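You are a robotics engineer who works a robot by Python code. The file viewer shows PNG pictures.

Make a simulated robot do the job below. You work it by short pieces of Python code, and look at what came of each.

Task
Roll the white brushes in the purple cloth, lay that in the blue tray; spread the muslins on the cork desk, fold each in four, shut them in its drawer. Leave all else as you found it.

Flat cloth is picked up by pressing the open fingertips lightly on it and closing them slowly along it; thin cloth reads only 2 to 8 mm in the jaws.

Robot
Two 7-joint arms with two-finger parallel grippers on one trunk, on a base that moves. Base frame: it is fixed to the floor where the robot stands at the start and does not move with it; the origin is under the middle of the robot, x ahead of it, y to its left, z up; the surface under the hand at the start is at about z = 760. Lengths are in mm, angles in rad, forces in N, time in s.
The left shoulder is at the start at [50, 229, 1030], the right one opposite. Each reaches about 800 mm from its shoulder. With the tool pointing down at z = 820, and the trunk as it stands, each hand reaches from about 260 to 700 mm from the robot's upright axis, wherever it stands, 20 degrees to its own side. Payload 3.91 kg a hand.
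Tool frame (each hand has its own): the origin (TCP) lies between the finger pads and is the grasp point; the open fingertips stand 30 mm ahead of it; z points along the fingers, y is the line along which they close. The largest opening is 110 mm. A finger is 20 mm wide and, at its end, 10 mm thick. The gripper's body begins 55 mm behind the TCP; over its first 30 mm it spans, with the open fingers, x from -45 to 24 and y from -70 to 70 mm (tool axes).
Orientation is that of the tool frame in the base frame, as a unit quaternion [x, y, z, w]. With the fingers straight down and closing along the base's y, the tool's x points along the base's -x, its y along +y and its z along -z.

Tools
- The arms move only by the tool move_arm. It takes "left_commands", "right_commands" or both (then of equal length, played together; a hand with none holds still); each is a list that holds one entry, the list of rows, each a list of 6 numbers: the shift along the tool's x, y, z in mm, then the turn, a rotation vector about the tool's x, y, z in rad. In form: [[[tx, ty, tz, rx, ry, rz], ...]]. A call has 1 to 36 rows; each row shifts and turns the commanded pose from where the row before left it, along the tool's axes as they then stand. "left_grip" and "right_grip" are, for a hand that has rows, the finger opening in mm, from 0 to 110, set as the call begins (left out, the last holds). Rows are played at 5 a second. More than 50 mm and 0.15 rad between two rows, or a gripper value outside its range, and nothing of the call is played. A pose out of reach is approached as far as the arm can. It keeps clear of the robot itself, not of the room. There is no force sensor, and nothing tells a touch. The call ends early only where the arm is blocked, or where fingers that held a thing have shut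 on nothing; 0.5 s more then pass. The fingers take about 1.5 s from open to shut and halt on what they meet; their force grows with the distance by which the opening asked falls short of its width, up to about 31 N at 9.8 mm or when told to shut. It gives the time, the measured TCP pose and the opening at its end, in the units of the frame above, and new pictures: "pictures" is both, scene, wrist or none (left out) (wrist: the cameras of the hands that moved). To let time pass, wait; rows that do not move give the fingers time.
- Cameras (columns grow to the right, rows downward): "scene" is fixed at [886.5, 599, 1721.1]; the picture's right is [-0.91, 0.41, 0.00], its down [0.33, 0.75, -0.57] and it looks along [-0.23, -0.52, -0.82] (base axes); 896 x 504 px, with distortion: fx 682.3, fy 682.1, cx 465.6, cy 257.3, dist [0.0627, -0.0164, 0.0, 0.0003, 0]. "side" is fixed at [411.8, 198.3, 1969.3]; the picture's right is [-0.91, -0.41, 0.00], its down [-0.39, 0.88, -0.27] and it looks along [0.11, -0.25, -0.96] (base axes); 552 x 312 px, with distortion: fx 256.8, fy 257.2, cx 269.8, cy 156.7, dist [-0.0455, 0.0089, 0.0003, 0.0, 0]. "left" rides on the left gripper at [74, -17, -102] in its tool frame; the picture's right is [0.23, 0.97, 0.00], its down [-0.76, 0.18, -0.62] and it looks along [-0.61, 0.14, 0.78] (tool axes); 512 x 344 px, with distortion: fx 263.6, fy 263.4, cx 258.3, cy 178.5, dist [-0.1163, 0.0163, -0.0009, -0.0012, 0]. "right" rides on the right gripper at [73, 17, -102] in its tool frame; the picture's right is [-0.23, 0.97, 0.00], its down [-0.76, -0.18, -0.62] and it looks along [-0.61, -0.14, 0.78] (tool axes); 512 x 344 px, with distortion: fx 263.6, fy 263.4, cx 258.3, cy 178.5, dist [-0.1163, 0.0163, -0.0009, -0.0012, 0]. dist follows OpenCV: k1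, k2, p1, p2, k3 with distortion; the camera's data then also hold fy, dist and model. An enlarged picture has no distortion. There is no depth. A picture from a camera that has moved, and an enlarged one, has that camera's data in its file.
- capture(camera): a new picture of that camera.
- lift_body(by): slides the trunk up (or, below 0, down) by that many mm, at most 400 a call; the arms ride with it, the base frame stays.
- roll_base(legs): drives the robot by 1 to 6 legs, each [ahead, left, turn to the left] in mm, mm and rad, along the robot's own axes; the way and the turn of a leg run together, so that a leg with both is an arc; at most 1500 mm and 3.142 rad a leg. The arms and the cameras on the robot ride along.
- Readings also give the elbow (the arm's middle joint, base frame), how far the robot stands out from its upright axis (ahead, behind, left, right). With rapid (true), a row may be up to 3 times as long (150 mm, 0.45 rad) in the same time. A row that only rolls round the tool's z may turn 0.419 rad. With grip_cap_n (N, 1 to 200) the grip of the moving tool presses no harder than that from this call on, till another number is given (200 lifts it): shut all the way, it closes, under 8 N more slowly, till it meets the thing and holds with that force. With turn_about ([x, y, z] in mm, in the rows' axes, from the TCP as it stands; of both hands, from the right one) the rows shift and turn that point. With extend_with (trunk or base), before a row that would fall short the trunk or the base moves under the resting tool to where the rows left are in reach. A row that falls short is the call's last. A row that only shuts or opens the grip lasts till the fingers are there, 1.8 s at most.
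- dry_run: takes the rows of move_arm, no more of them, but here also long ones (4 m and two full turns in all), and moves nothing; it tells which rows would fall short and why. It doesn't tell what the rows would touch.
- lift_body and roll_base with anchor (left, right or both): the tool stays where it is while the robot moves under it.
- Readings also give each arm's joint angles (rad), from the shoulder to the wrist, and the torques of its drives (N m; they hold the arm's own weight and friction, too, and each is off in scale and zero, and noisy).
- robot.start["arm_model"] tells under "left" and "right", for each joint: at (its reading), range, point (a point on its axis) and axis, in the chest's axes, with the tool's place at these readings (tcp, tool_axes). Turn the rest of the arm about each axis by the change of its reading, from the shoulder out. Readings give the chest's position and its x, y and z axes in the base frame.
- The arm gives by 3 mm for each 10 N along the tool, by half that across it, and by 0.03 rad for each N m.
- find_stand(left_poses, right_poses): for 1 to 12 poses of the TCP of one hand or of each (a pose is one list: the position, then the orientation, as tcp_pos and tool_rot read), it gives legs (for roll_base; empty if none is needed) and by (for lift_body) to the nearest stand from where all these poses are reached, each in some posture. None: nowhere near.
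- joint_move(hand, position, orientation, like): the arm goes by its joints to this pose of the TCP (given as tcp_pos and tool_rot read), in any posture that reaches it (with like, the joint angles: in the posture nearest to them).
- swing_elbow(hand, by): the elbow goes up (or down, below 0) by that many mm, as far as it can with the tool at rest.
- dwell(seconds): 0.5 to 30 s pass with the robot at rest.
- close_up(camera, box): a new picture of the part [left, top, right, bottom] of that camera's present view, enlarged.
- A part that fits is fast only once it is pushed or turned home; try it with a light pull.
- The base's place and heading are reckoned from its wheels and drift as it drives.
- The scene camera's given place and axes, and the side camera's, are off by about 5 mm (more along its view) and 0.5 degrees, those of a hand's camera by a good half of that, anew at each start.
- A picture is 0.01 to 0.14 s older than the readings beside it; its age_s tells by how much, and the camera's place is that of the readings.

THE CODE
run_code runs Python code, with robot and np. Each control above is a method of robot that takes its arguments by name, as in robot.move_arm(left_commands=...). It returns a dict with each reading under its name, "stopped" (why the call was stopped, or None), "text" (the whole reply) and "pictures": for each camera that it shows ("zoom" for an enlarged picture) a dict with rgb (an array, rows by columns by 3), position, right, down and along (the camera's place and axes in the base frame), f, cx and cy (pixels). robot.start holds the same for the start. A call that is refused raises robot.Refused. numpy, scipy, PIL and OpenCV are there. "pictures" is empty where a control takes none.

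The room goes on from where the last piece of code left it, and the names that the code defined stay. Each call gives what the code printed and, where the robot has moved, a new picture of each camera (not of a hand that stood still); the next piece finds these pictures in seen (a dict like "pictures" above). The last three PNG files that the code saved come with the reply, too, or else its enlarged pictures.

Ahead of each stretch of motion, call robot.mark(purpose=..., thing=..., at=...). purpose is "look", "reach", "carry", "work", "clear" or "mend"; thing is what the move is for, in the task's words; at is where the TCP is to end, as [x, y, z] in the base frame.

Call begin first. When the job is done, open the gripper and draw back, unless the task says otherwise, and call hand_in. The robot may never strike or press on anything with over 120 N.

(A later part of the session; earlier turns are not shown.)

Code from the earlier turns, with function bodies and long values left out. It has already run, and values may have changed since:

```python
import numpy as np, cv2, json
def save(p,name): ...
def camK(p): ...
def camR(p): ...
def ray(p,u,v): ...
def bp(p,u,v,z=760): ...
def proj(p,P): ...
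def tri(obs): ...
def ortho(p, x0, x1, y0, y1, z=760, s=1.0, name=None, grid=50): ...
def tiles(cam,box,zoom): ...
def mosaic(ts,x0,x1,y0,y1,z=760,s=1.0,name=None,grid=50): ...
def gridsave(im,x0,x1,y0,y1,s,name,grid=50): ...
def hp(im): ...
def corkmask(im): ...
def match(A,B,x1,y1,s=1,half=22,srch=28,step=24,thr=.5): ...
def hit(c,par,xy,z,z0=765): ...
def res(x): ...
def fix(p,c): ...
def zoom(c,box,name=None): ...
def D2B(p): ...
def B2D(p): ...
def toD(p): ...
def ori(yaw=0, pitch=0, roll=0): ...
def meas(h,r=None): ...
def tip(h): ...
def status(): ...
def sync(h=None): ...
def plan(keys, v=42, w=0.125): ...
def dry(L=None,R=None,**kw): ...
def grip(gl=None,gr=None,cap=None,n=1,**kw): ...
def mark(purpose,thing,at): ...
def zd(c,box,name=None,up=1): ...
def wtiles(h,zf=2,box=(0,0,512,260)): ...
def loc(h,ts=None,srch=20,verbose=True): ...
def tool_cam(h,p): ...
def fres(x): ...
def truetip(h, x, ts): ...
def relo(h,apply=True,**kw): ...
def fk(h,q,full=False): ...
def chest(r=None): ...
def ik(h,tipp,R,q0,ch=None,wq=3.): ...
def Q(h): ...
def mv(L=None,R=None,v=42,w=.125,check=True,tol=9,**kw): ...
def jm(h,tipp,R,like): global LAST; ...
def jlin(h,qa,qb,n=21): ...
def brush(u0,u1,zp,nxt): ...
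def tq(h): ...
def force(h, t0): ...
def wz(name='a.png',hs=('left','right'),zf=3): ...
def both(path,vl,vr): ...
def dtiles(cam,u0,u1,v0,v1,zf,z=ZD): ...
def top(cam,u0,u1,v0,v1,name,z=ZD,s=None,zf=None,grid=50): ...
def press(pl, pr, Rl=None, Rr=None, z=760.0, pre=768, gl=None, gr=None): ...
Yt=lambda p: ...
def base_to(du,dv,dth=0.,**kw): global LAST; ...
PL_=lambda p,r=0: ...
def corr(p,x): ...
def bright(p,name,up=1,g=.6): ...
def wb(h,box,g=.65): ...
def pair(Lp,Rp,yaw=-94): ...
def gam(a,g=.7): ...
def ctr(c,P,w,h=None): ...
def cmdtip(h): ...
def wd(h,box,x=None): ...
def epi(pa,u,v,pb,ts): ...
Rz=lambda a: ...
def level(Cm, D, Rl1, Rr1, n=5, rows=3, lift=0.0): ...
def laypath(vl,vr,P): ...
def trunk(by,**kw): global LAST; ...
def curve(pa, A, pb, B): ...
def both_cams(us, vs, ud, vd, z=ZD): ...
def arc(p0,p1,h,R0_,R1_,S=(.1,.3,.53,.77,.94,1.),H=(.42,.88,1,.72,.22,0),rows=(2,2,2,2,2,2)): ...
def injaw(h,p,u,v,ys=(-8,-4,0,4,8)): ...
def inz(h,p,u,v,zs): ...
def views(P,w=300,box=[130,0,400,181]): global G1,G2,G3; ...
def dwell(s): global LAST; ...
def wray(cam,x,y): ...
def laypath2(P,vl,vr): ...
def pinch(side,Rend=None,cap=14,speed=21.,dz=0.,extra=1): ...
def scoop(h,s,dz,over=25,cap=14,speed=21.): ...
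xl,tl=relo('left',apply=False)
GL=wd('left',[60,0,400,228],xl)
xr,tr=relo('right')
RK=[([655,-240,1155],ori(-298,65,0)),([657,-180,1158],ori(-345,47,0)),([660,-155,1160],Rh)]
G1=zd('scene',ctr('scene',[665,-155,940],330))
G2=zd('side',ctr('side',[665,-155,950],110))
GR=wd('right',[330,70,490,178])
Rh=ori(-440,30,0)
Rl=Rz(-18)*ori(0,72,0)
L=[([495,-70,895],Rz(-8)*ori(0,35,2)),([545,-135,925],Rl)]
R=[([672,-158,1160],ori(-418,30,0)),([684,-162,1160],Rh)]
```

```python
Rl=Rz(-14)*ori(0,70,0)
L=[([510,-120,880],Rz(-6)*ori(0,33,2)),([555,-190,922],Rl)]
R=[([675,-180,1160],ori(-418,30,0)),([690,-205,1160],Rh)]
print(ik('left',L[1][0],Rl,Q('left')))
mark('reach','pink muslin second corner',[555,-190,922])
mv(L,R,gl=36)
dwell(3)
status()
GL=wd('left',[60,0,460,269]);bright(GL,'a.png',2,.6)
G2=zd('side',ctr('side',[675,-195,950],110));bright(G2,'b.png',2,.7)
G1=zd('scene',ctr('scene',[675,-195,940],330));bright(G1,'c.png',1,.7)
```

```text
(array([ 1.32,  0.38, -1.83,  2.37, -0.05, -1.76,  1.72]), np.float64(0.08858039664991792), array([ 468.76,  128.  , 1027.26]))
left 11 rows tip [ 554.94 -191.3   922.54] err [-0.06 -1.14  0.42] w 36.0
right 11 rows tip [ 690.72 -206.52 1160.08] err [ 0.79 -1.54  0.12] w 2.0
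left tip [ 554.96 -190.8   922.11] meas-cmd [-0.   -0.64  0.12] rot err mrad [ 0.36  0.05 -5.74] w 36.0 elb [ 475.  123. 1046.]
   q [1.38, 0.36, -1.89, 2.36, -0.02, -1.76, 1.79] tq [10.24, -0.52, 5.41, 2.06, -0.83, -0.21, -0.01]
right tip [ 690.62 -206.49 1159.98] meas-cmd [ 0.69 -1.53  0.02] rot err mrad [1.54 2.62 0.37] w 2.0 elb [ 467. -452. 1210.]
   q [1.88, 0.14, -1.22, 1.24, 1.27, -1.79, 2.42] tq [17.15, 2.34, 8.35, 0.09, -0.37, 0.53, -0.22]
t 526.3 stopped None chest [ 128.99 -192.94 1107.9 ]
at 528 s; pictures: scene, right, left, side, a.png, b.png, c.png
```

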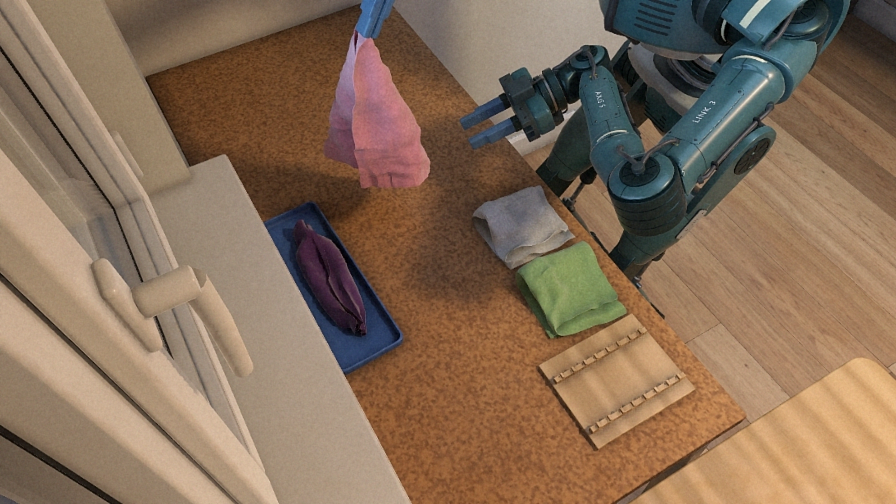

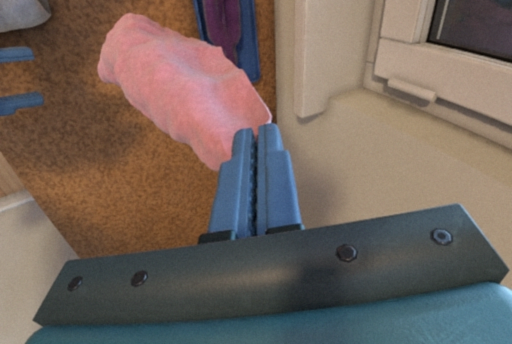

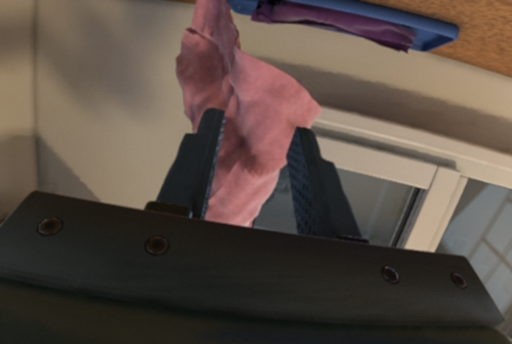

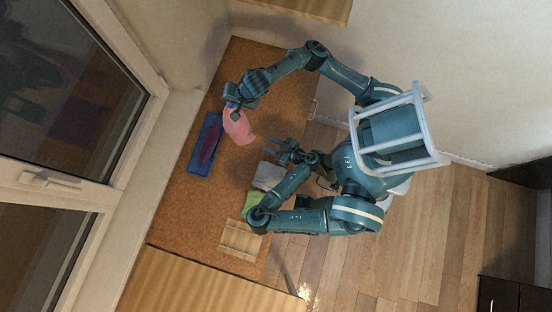

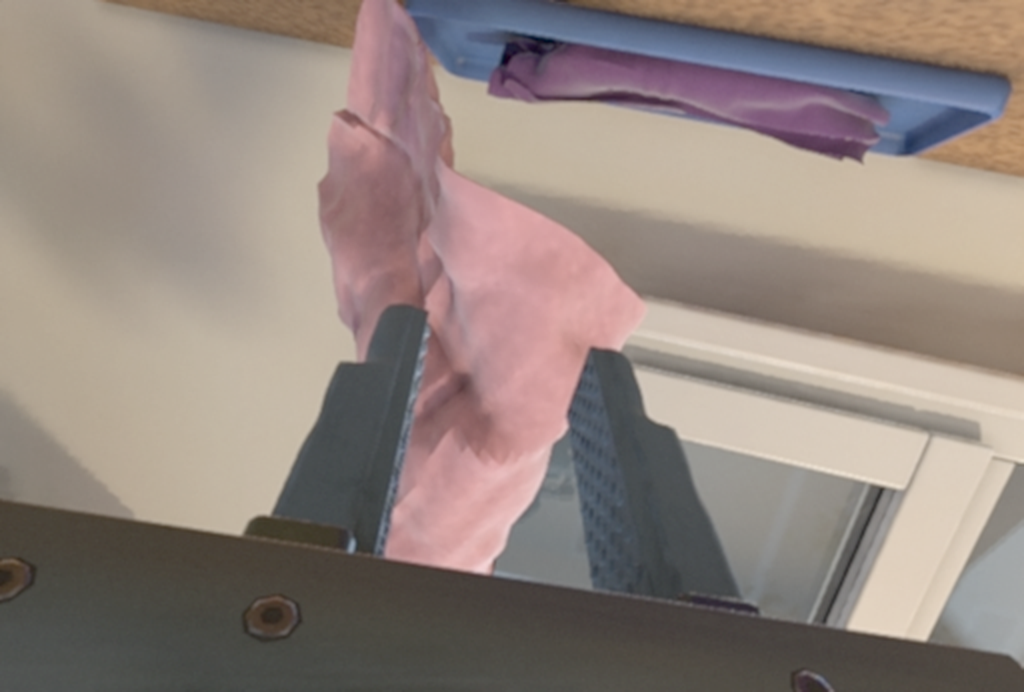

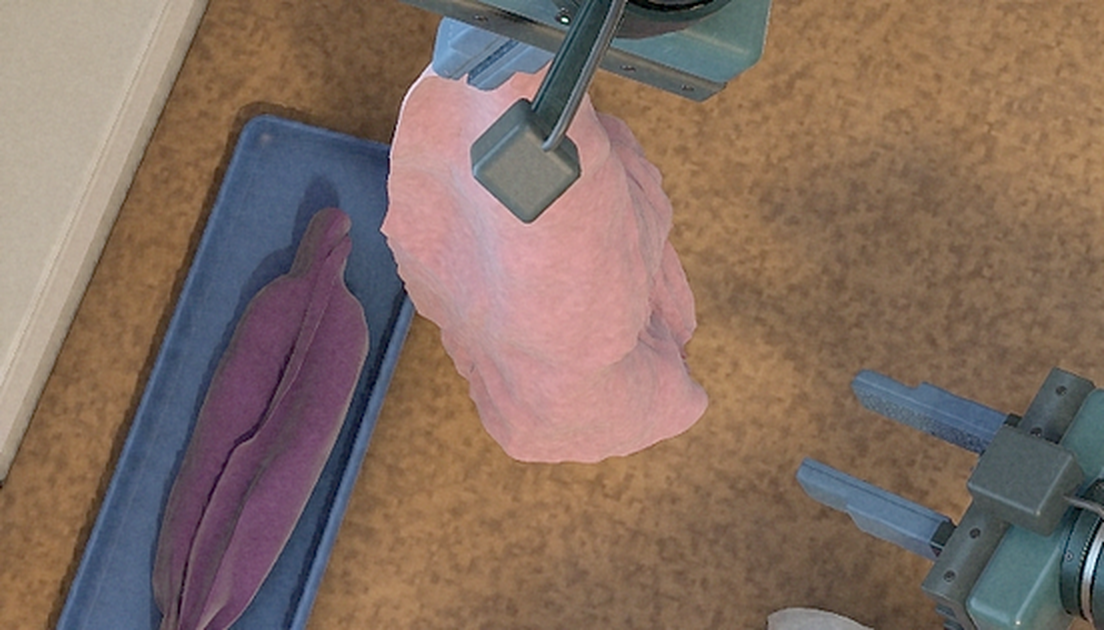

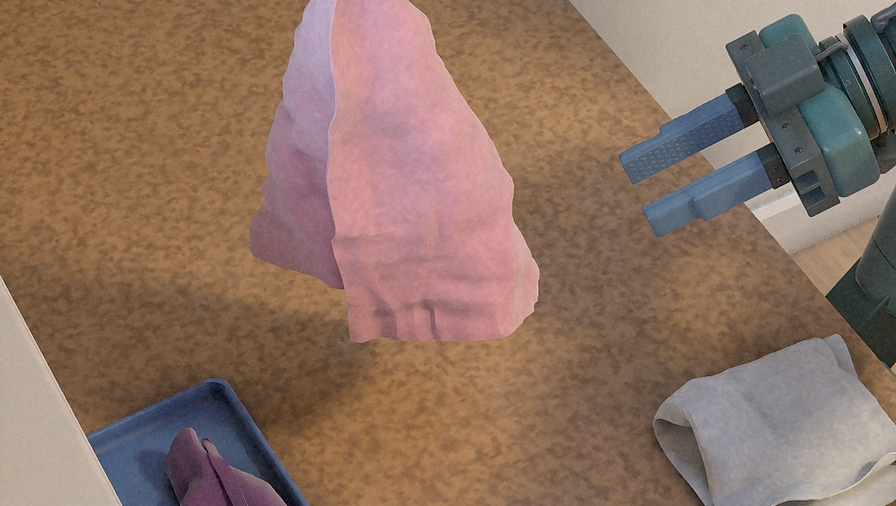

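```python
dwell(2.5)
GL=wd('left',[200,20,380,141],xl);bright(GL,'a.png',2,.6)
G2=zd('side',ctr('side',[680,-160,920],70));bright(G2,'b.png',2,.7)
G1=zd('scene',ctr('scene',[690,-170,1020],400));bright(G1,'c.png',1,.7)
GR=wd('right',[60,0,330,181],xr)
```

```text
at 532 s; pictures: scene, side, a.png, b.png, c.png
```

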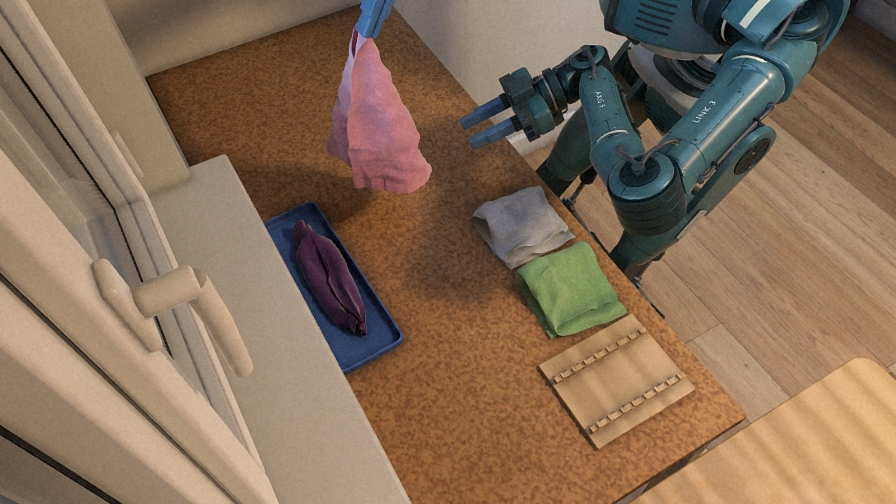

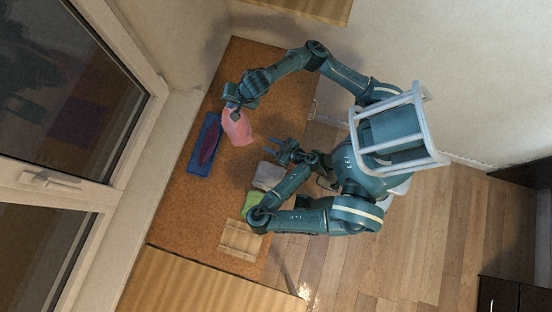

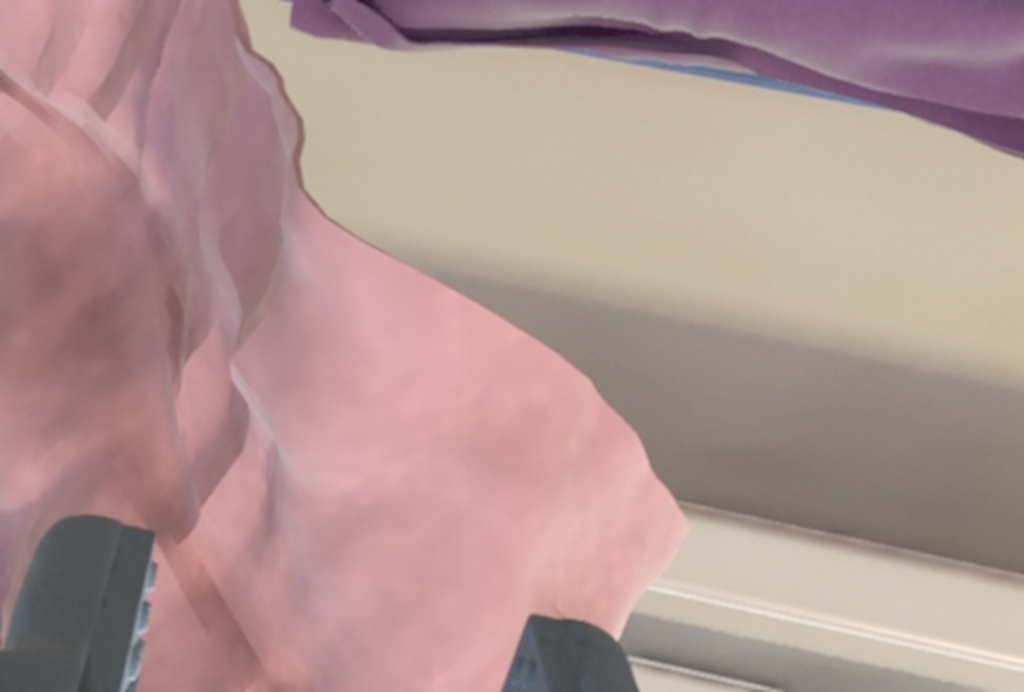

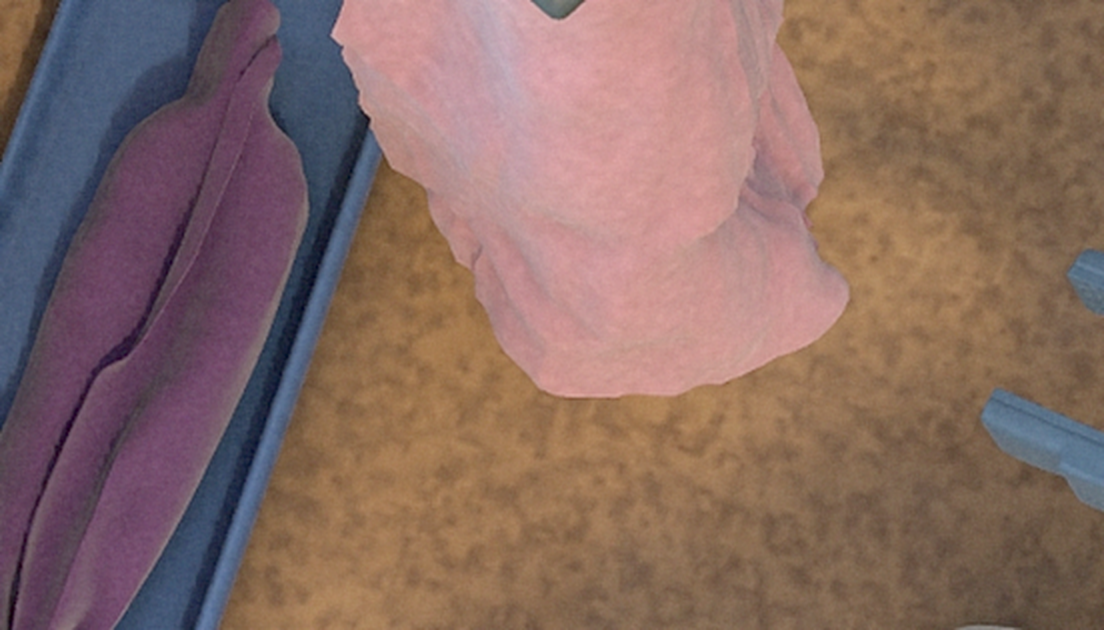

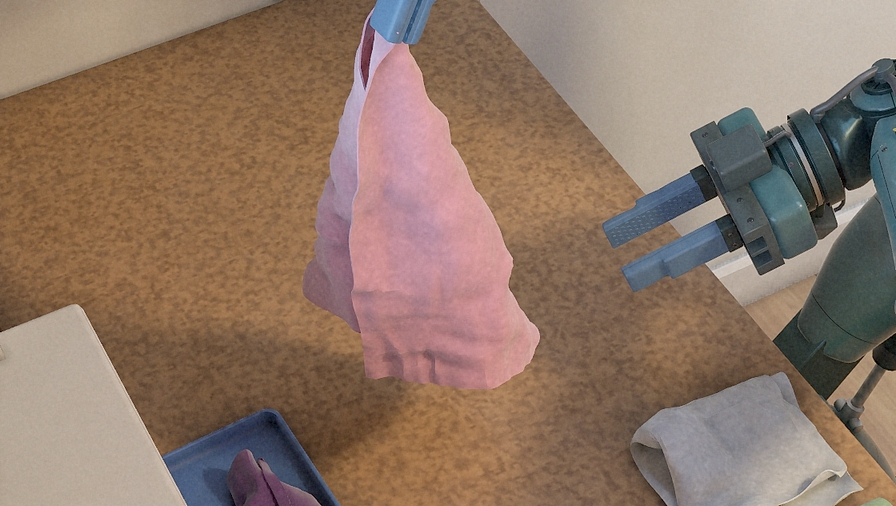

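```python
T=tip('right')
print(tri([(G1,366,378),(G2,540/2,390/2)]),tri([(G1,366,378),(GL,688/2,522/2)]))
epi(G1,366,378,G2,np.arange(1040,1160,15))
dwell(4)
G2=zd('side',ctr('side',[680,-160,920],70));bright(G2,'b.png',2,.7)
G1=zd('scene',ctr('scene',[690,-160,930],160));bright(G1,'c.png',1,.7)
GR=wd('right',[60,0,330,181],xr);bright(GR,'a.png',2,.7)
GL=wd('left',[200,20,380,141],xl)
```

```text
(array([ 720.44, -175.92,  889.  ]), [array([55.5, 19.3]), array([-36.7, -61.1])]) (array([ 753.92, -157.42,  910.62]), [array([19.6, 36.6]), array([-54.2,  26.7])])
1040 [ 759. -169.  940.] [149.  93.] dist 234.0
1055 [ 756. -179.  928.] [164.  87.] dist 242.0
1070 [ 753. -188.  917.] [178.  80.] dist 251.0
1085 [ 750. -198.  906.] [192.  74.] dist 261.0
1100 [ 748. -207.  895.] [206.  68.] dist 272.0
1115 [ 745. -217.  883.] [219.  62.] dist 282.0
1130 [ 742. -226.  872.] [232.  56.] dist 293.0
1145 [ 739. -236.  861.] [245.  50.] dist 305.0
at 536 s; pictures: scene, side, b.png, c.png, a.png
```

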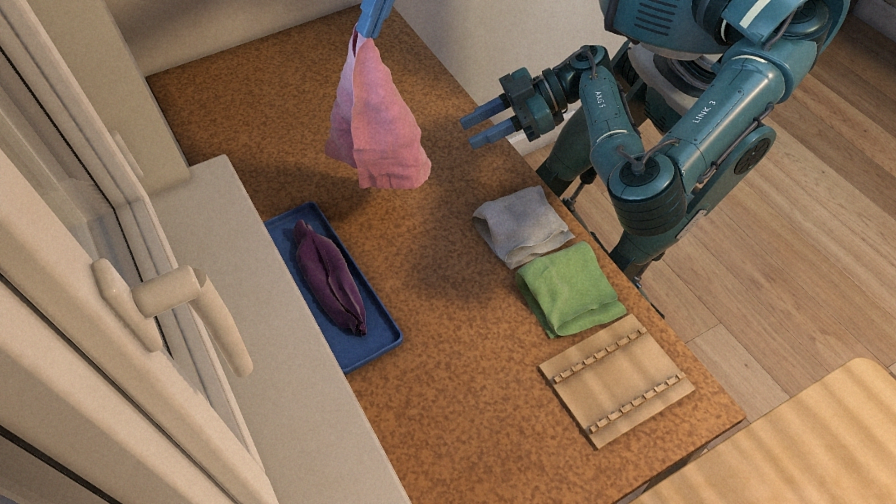

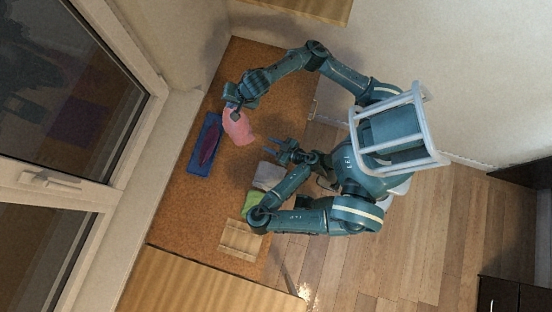

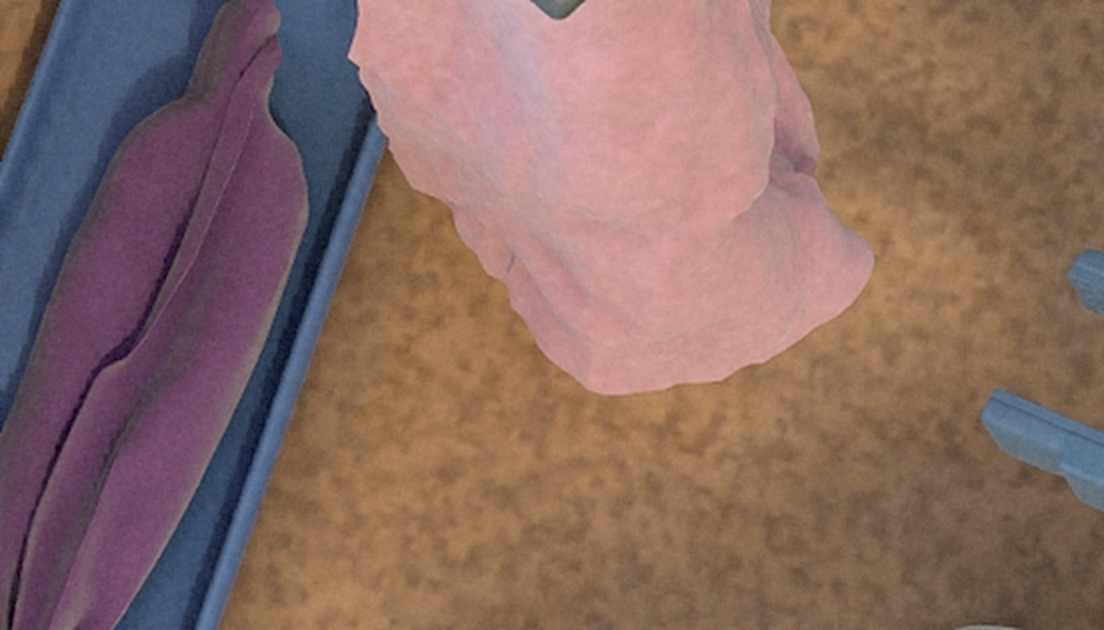

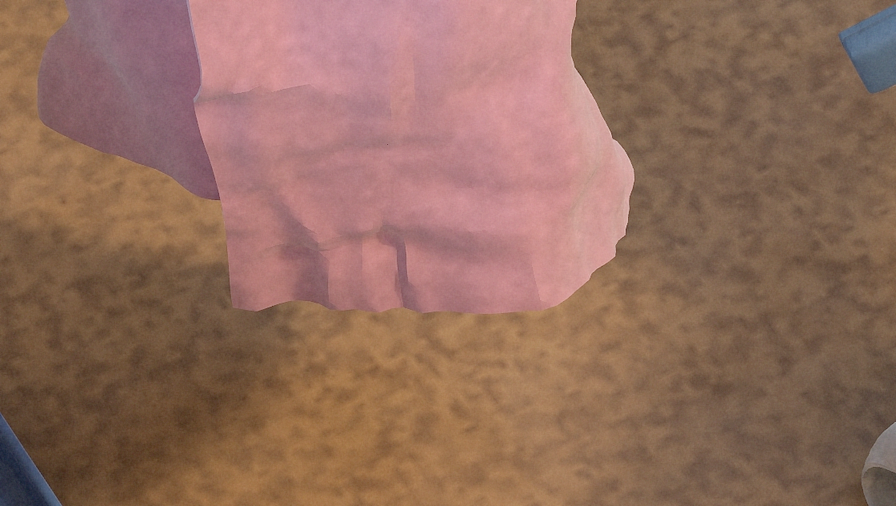

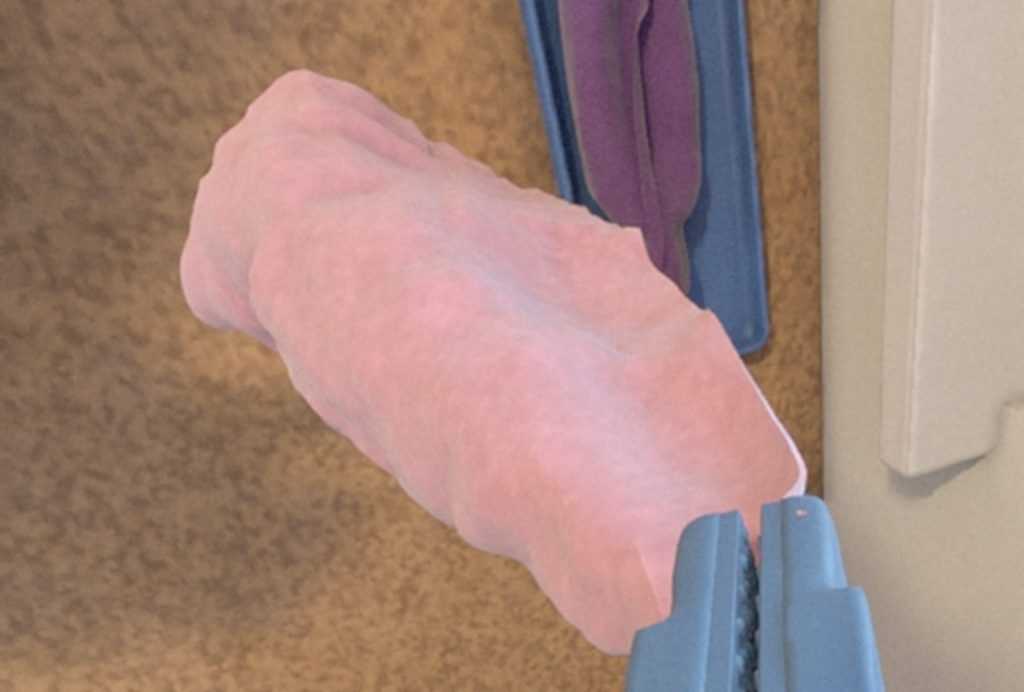

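```python
print(tri([(G1,232,306),(G2,415/2,190/2)]),tri([(G1,232,306),(GR,638/2,228/2)]),tri([(G1,232,306),(GR,638/2,228/2),(G2,415/2,190/2)]))
print('kink',tri([(G1,195,98),(GR,708/2,310/2),(G2,350/2,57/2)]))
curve(G1,[(232,306),(260,310),(300,301),(350,309),(410,311),(480,312),(545,309),(600,268),(632,180)],G2,[(a/2,b/2) for a,b in[(390,150),(415,190),(450,205),(475,255),(508,290),(540,350),(590,390),(680,386),(765,362),(850,300),(873,255)]])
print(tip('right'))
```

```text
(array([ 740.99, -191.85,  904.35]), [array([12.8,  5.9]), array([-2.8, -6.1])]) (array([ 758.95, -186.35,  933.93]), [array([-53. , -25.9]), array([-18.2, -14.8])]) (array([ 750.66, -187.9 ,  925.06]), [array([-23. , -20.1]), array([-32.8, -12.3]), array([-27.8, -18.4])])
kink (array([ 748.39, -195.89,  999.9 ]), [array([-31.5, -26.1]), array([-26.8, -22. ]), array([-10.9, -17.9])])
(232, 306) [ 743.8 -193.4  907. ] 0.6
(260, 310) [ 737.6 -188.3  906.8] 0.5
(300, 301) [ 726.2 -186.6  905.5] 0.5
(350, 309) [ 715.9 -176.1  906.5] 0.5
(410, 311) [ 701.7 -167.4  906.1] 0.6
(480, 312) [ 686.9 -152.8  911.5] 0.5
(545, 309) [ 669.9 -146.8  908.6] 0.5
(600, 268) [ 646.1 -159.9  898.9] 0.4
(632, 180) [ 643.3 -140.9  952. ] 0.5
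[ 690.62 -206.49 1159.98]
at 536 s; pictures: none, as the robot has not moved
```

```python
Rh=ori(-300,30,0)
mark('carry','pink muslin',[690,-205,1160])
mv(R=[(None,ori(-420,30,0),5),(None,ori(-370,30,0),8),(None,ori(-320,30,0),8),(None,Rh,6)])
dwell(3)
status()
GL=wd('left',[60,0,460,269],xl);bright(GL,'a.png',2,.6)
G2=zd('side',ctr('side',[675,-195,950],110));bright(G2,'b.png',2,.7)
G1=zd('scene',ctr('scene',[690,-170,1020],400));bright(G1,'c.png',1,.7)
```

```text
right 27 rows tip [ 690.48 -206.77 1160.08] err [ 0.55 -1.82  0.12] w 2.0
left tip [ 554.77 -190.67  922.11] meas-cmd [-0.19 -0.52  0.12] rot err mrad [ 0.36  0.05 -5.74] w 36.0 elb [ 475.  123. 1046.]
   q [1.39, 0.36, -1.89, 2.37, -0.01, -1.76, 1.79] tq [10.3, -0.38, 5.3, 2.03, -0.84, -0.25, 0.0]
right tip [ 690.57 -206.91 1159.99] meas-cmd [ 0.63 -2.03  0.02] rot err mrad [ 4.52  2.29 -0.08] w 2.0 elb [ 457. -459. 1231.]
   q [1.97, 0.16, -1.36, 1.24, 1.4, -1.7, -0.01] tq [16.88, 2.25, 8.07, -0.27, -0.41, 0.53, -0.28]
t 544.8 stopped None chest [ 128.8  -192.82 1106.5 ]
at 545 s; pictures: scene, right, side, a.png, b.png, c.png
```

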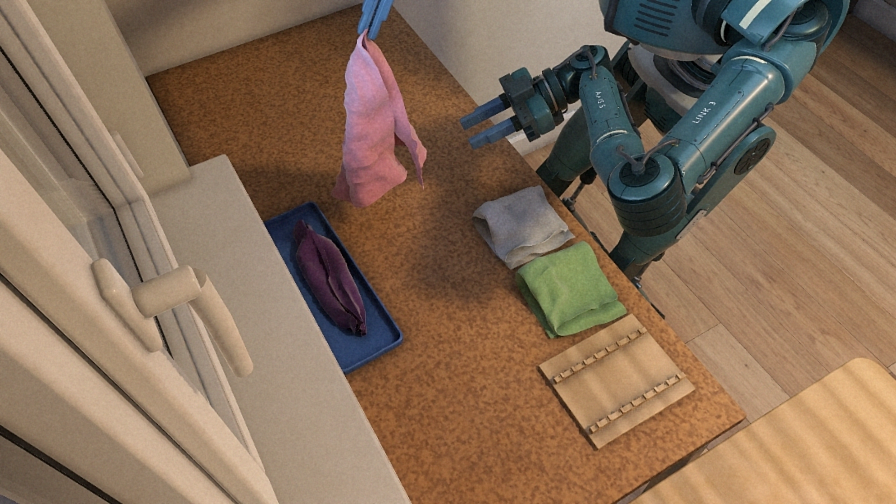

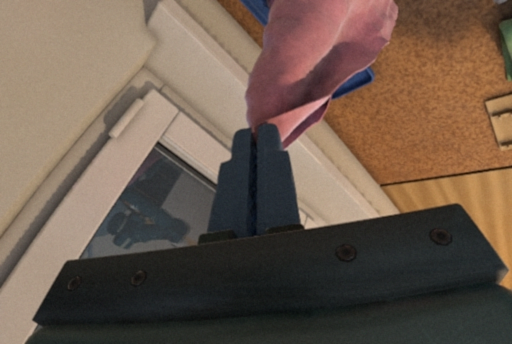

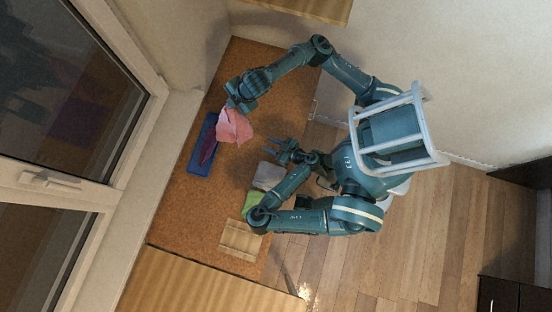

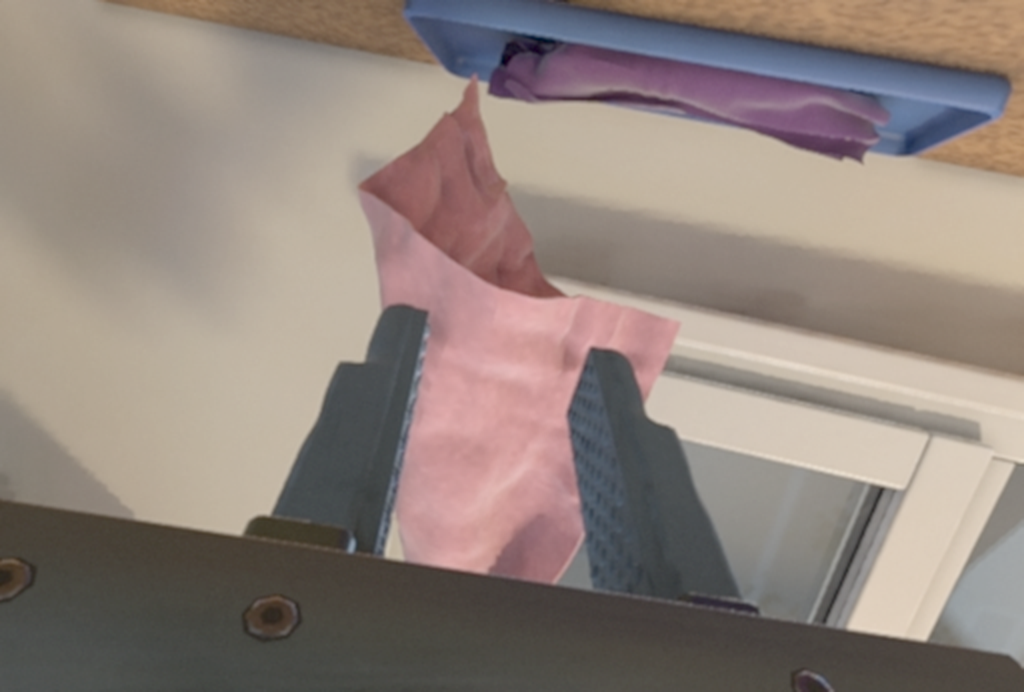

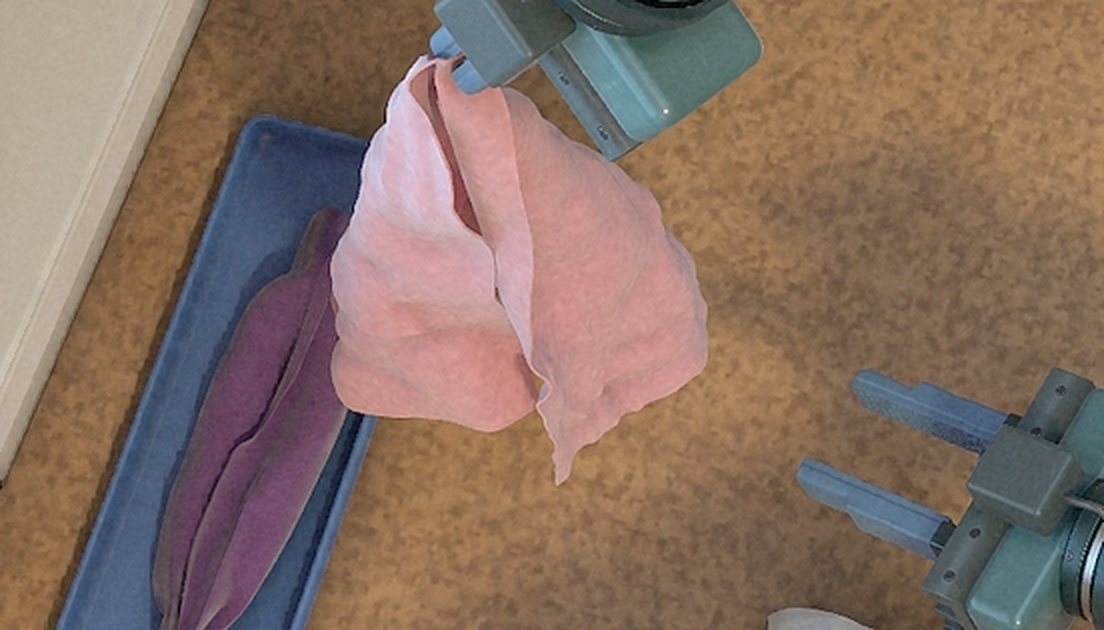

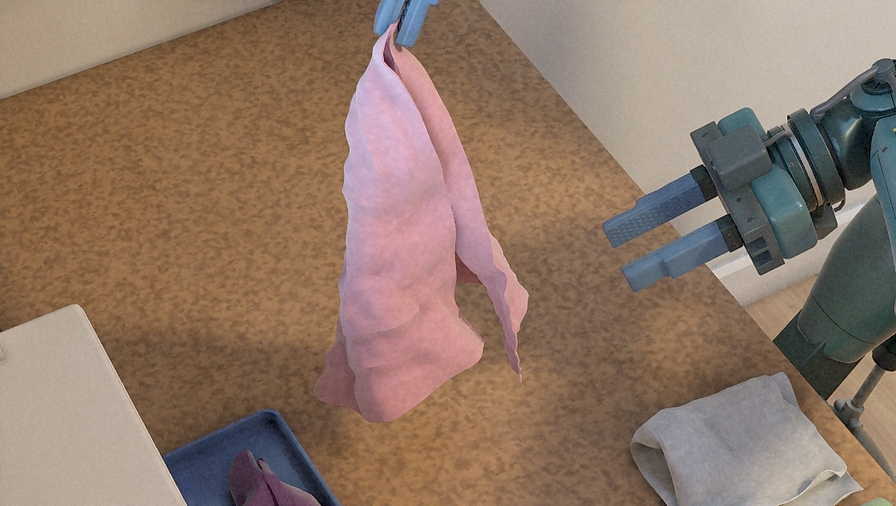

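```python
print(tri([(G1,521,382),(G2,560/2,485/2)]),tri([(G1,521,382),(G2,560/2,485/2),(GL,681/2,322/2)]))
curve(G2,[(560/2,485/2),(575/2,452/2),(600/2,440/2),(630/2,412/2),(670/2,392/2),(700/2,372/2)],GL,[(a/2,b/2) for a,b in[(681,322),(625,308),(580,296),(535,297),(480,280),(420,235),(360,188)]])
dwell(2.2)
GL=wd('left',[200,20,380,141],xl);bright(GL,'a.png',2,.6)
G2=zd('side',ctr('side',[660,-140,915],70));bright(G2,'b.png',2,.7)
G1=zd('scene',ctr('scene',[660,-140,925],160));bright(G1,'c.png',1,.7)
```

```text
(array([ 660.88, -136.71,  909.48]), [array([0.3, 0.1]), array([-0. , -0.2])]) (array([ 660.51, -137.89,  900.74]), [array([0.7, 6.9]), array([2. , 1.8]), array([-6.6,  3.5])])
(280.0, 242.5) [ 663.5 -139.9  896.9] 0.1
(287.5, 226.0) [ 662.3 -156.4  896.5] 0.3
(300.0, 220.0) [ 653.7 -165.1  896.1] 0.2
(315.0, 206.0) [ 645.2 -181.3  897.1] 0.2
(335.0, 196.0) [ 631.  -194.8  899. ] 0.3
(350.0, 186.0) [ 621.6 -208.2  897.7] 0.2
at 548 s; pictures: scene, side, a.png, b.png, c.png
```

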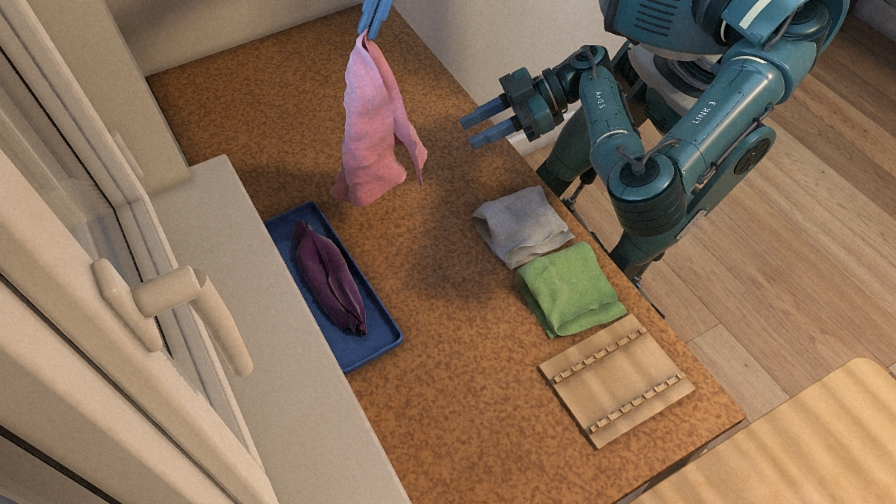

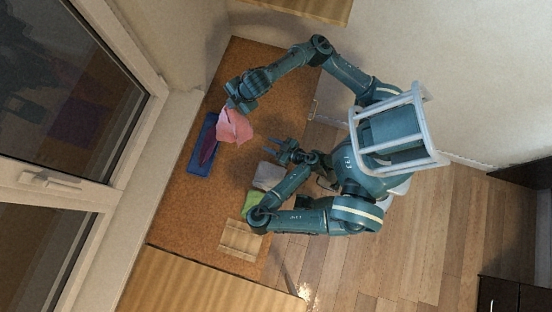

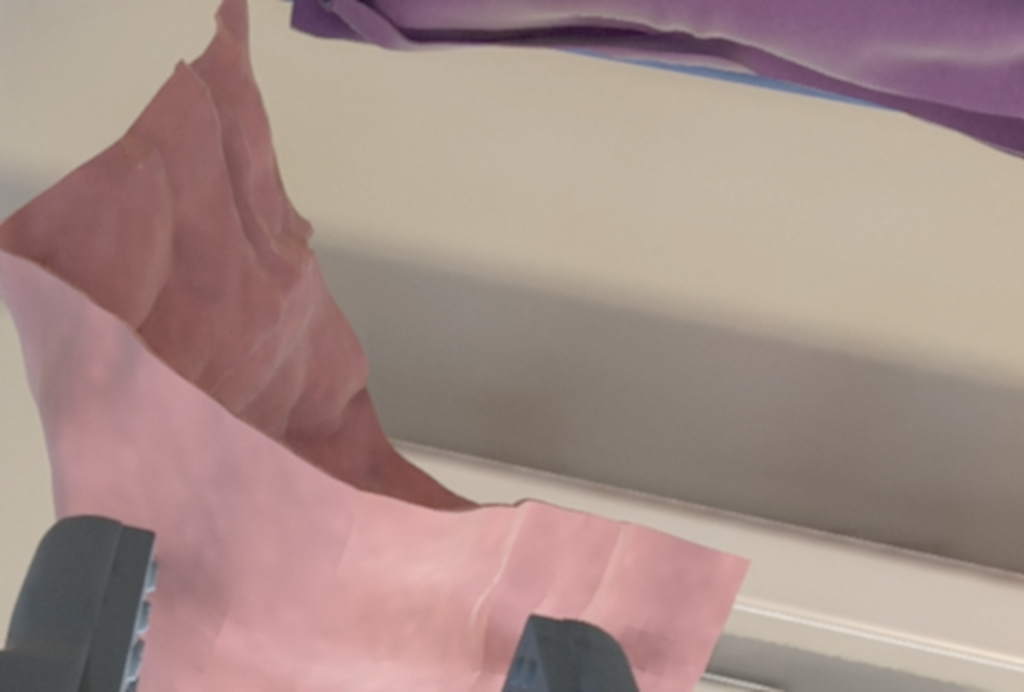

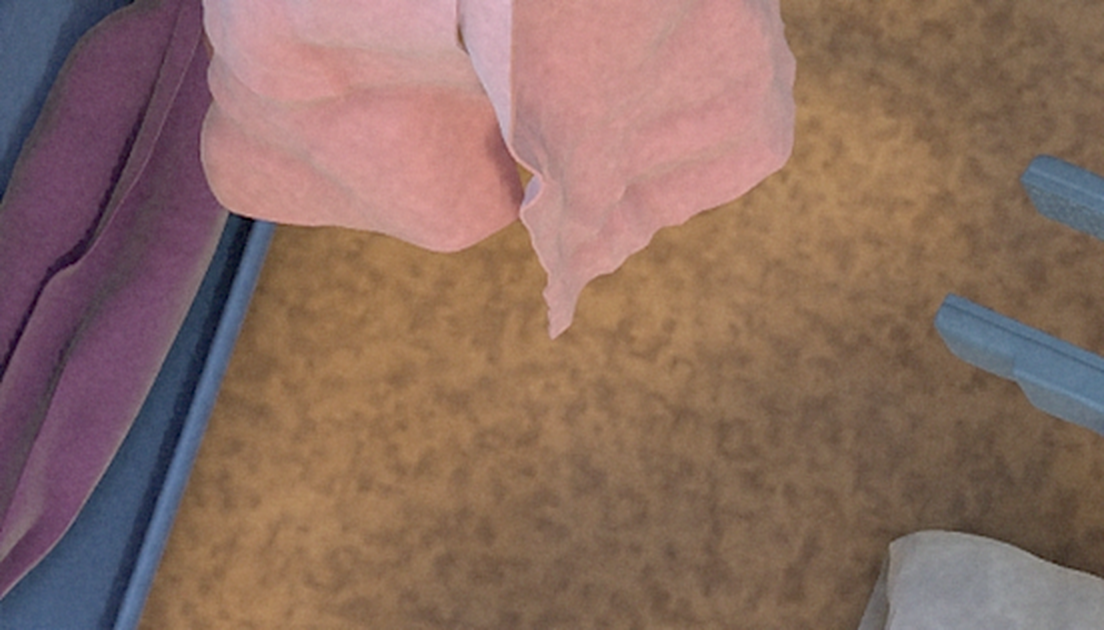

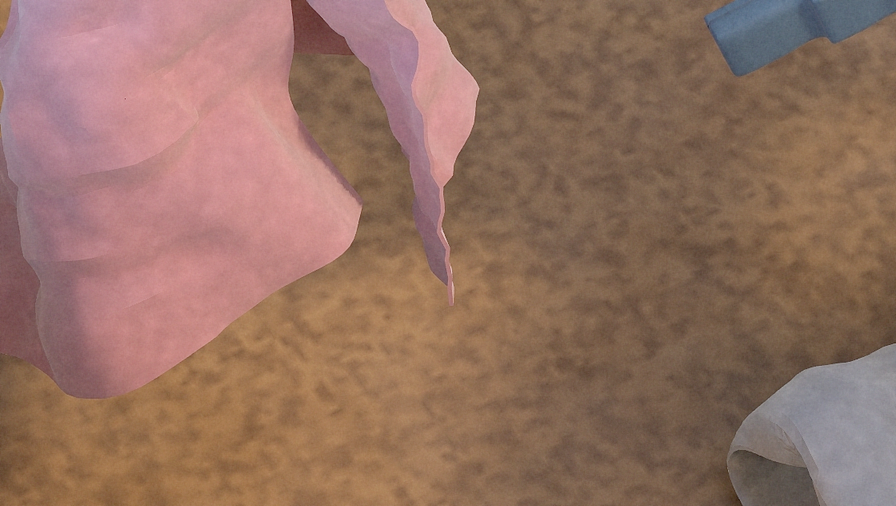

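```python
print(tri([(G1,452,305),(G2,553/2,339/2)]))
def oa(a,tilt):return Rz(a-90)*ori(0,90-tilt,0)
Rl=oa(6,24)
L=[([580,-125,930],oa(52,27)),([625,-90,935],oa(25,28)),([656,-92,934],Rl)]
q=Q('left')
for p,R_ in L:
    q,e,el=ik('left',p,R_,q);print(q.round(2),round(e,1),el.round())
dry(L+[([660,-160,915],Rl)],None)
```

```text
(array([ 662.79, -135.41,  910.24]), [array([0.9, 0.2]), array([-0. , -0.3])])
[ 1.66  0.96 -2.    2.42  0.16 -0.8   1.49] 0.1 [ 379.  276. 1115.]
[ 2.04  0.97 -2.39  2.    0.01  0.19  1.53] 0.1 [ 360.  280. 1177.]
[ 1.84  0.84 -2.23  1.58  0.06  0.73  1.34] 0.1 [ 401.  251. 1152.]
13 rows: every row is in reach
at 548 s; pictures: scene, side
```

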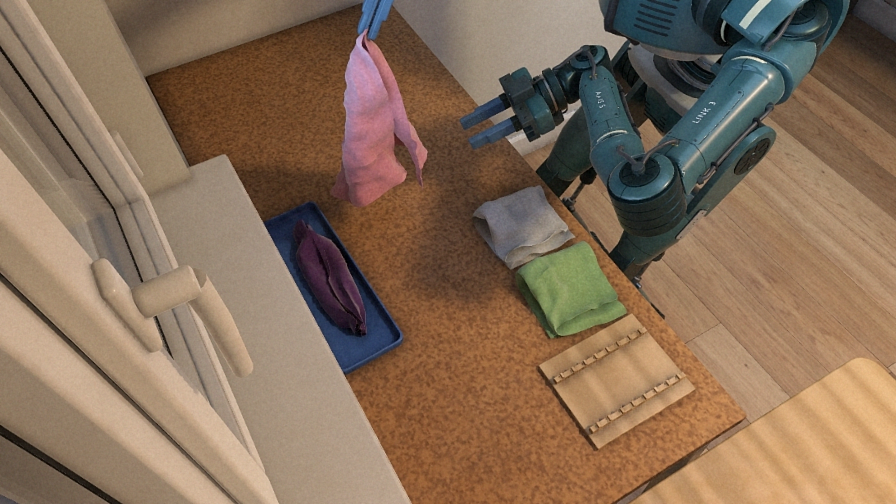

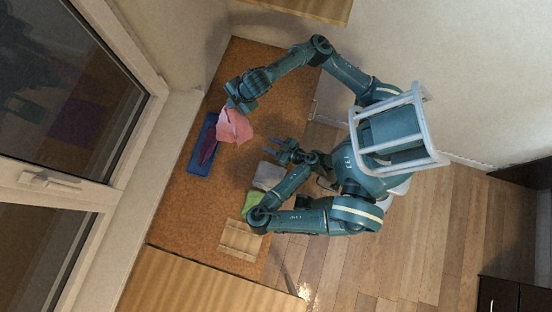

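```python
mark('reach','pink muslin second corner',[656,-92,934])
mv(L=L,gl=38)
status()
GL=wd('left',[150,30,390,191]);bright(GL,'a.png',2,.6)
G2=zd('side',ctr('side',[660,-125,920],60));bright(G2,'b.png',2,.7)
G1=zd('scene',ctr('scene',[660,-125,925],160));bright(G1,'c.png',1,.7)
```

```text
left 11 rows tip [656.52 -93.   934.18] err [ 0.59 -0.99  0.18] w 38.9
left tip [656.52 -93.   934.18] meas-cmd [ 0.59 -0.99  0.18] rot err mrad [-0.4   2.11 -1.59] w 38.9 elb [ 406.  244. 1165.]
   q [1.89, 0.8, -2.32, 1.57, 0.16, 0.74, 1.27] tq [13.52, -2.38, 6.02, -1.41, 0.65, 0.33, 0.05]
right tip [ 690.37 -206.89 1160.09] meas-cmd [ 0.43 -2.    0.12] rot err mrad [ 4.52  2.29 -0.08] w 2.0 elb [ 457. -459. 1231.]
   q [1.97, 0.16, -1.36, 1.24, 1.4, -1.7, -0.0] tq [17.04, 2.6, 8.34, -0.47, -0.43, 0.49, -0.32]
t 550.5 stopped None chest [ 128.7  -192.81 1107.3 ]
at 551 s; pictures: scene, left, side, a.png, b.png, c.png
```

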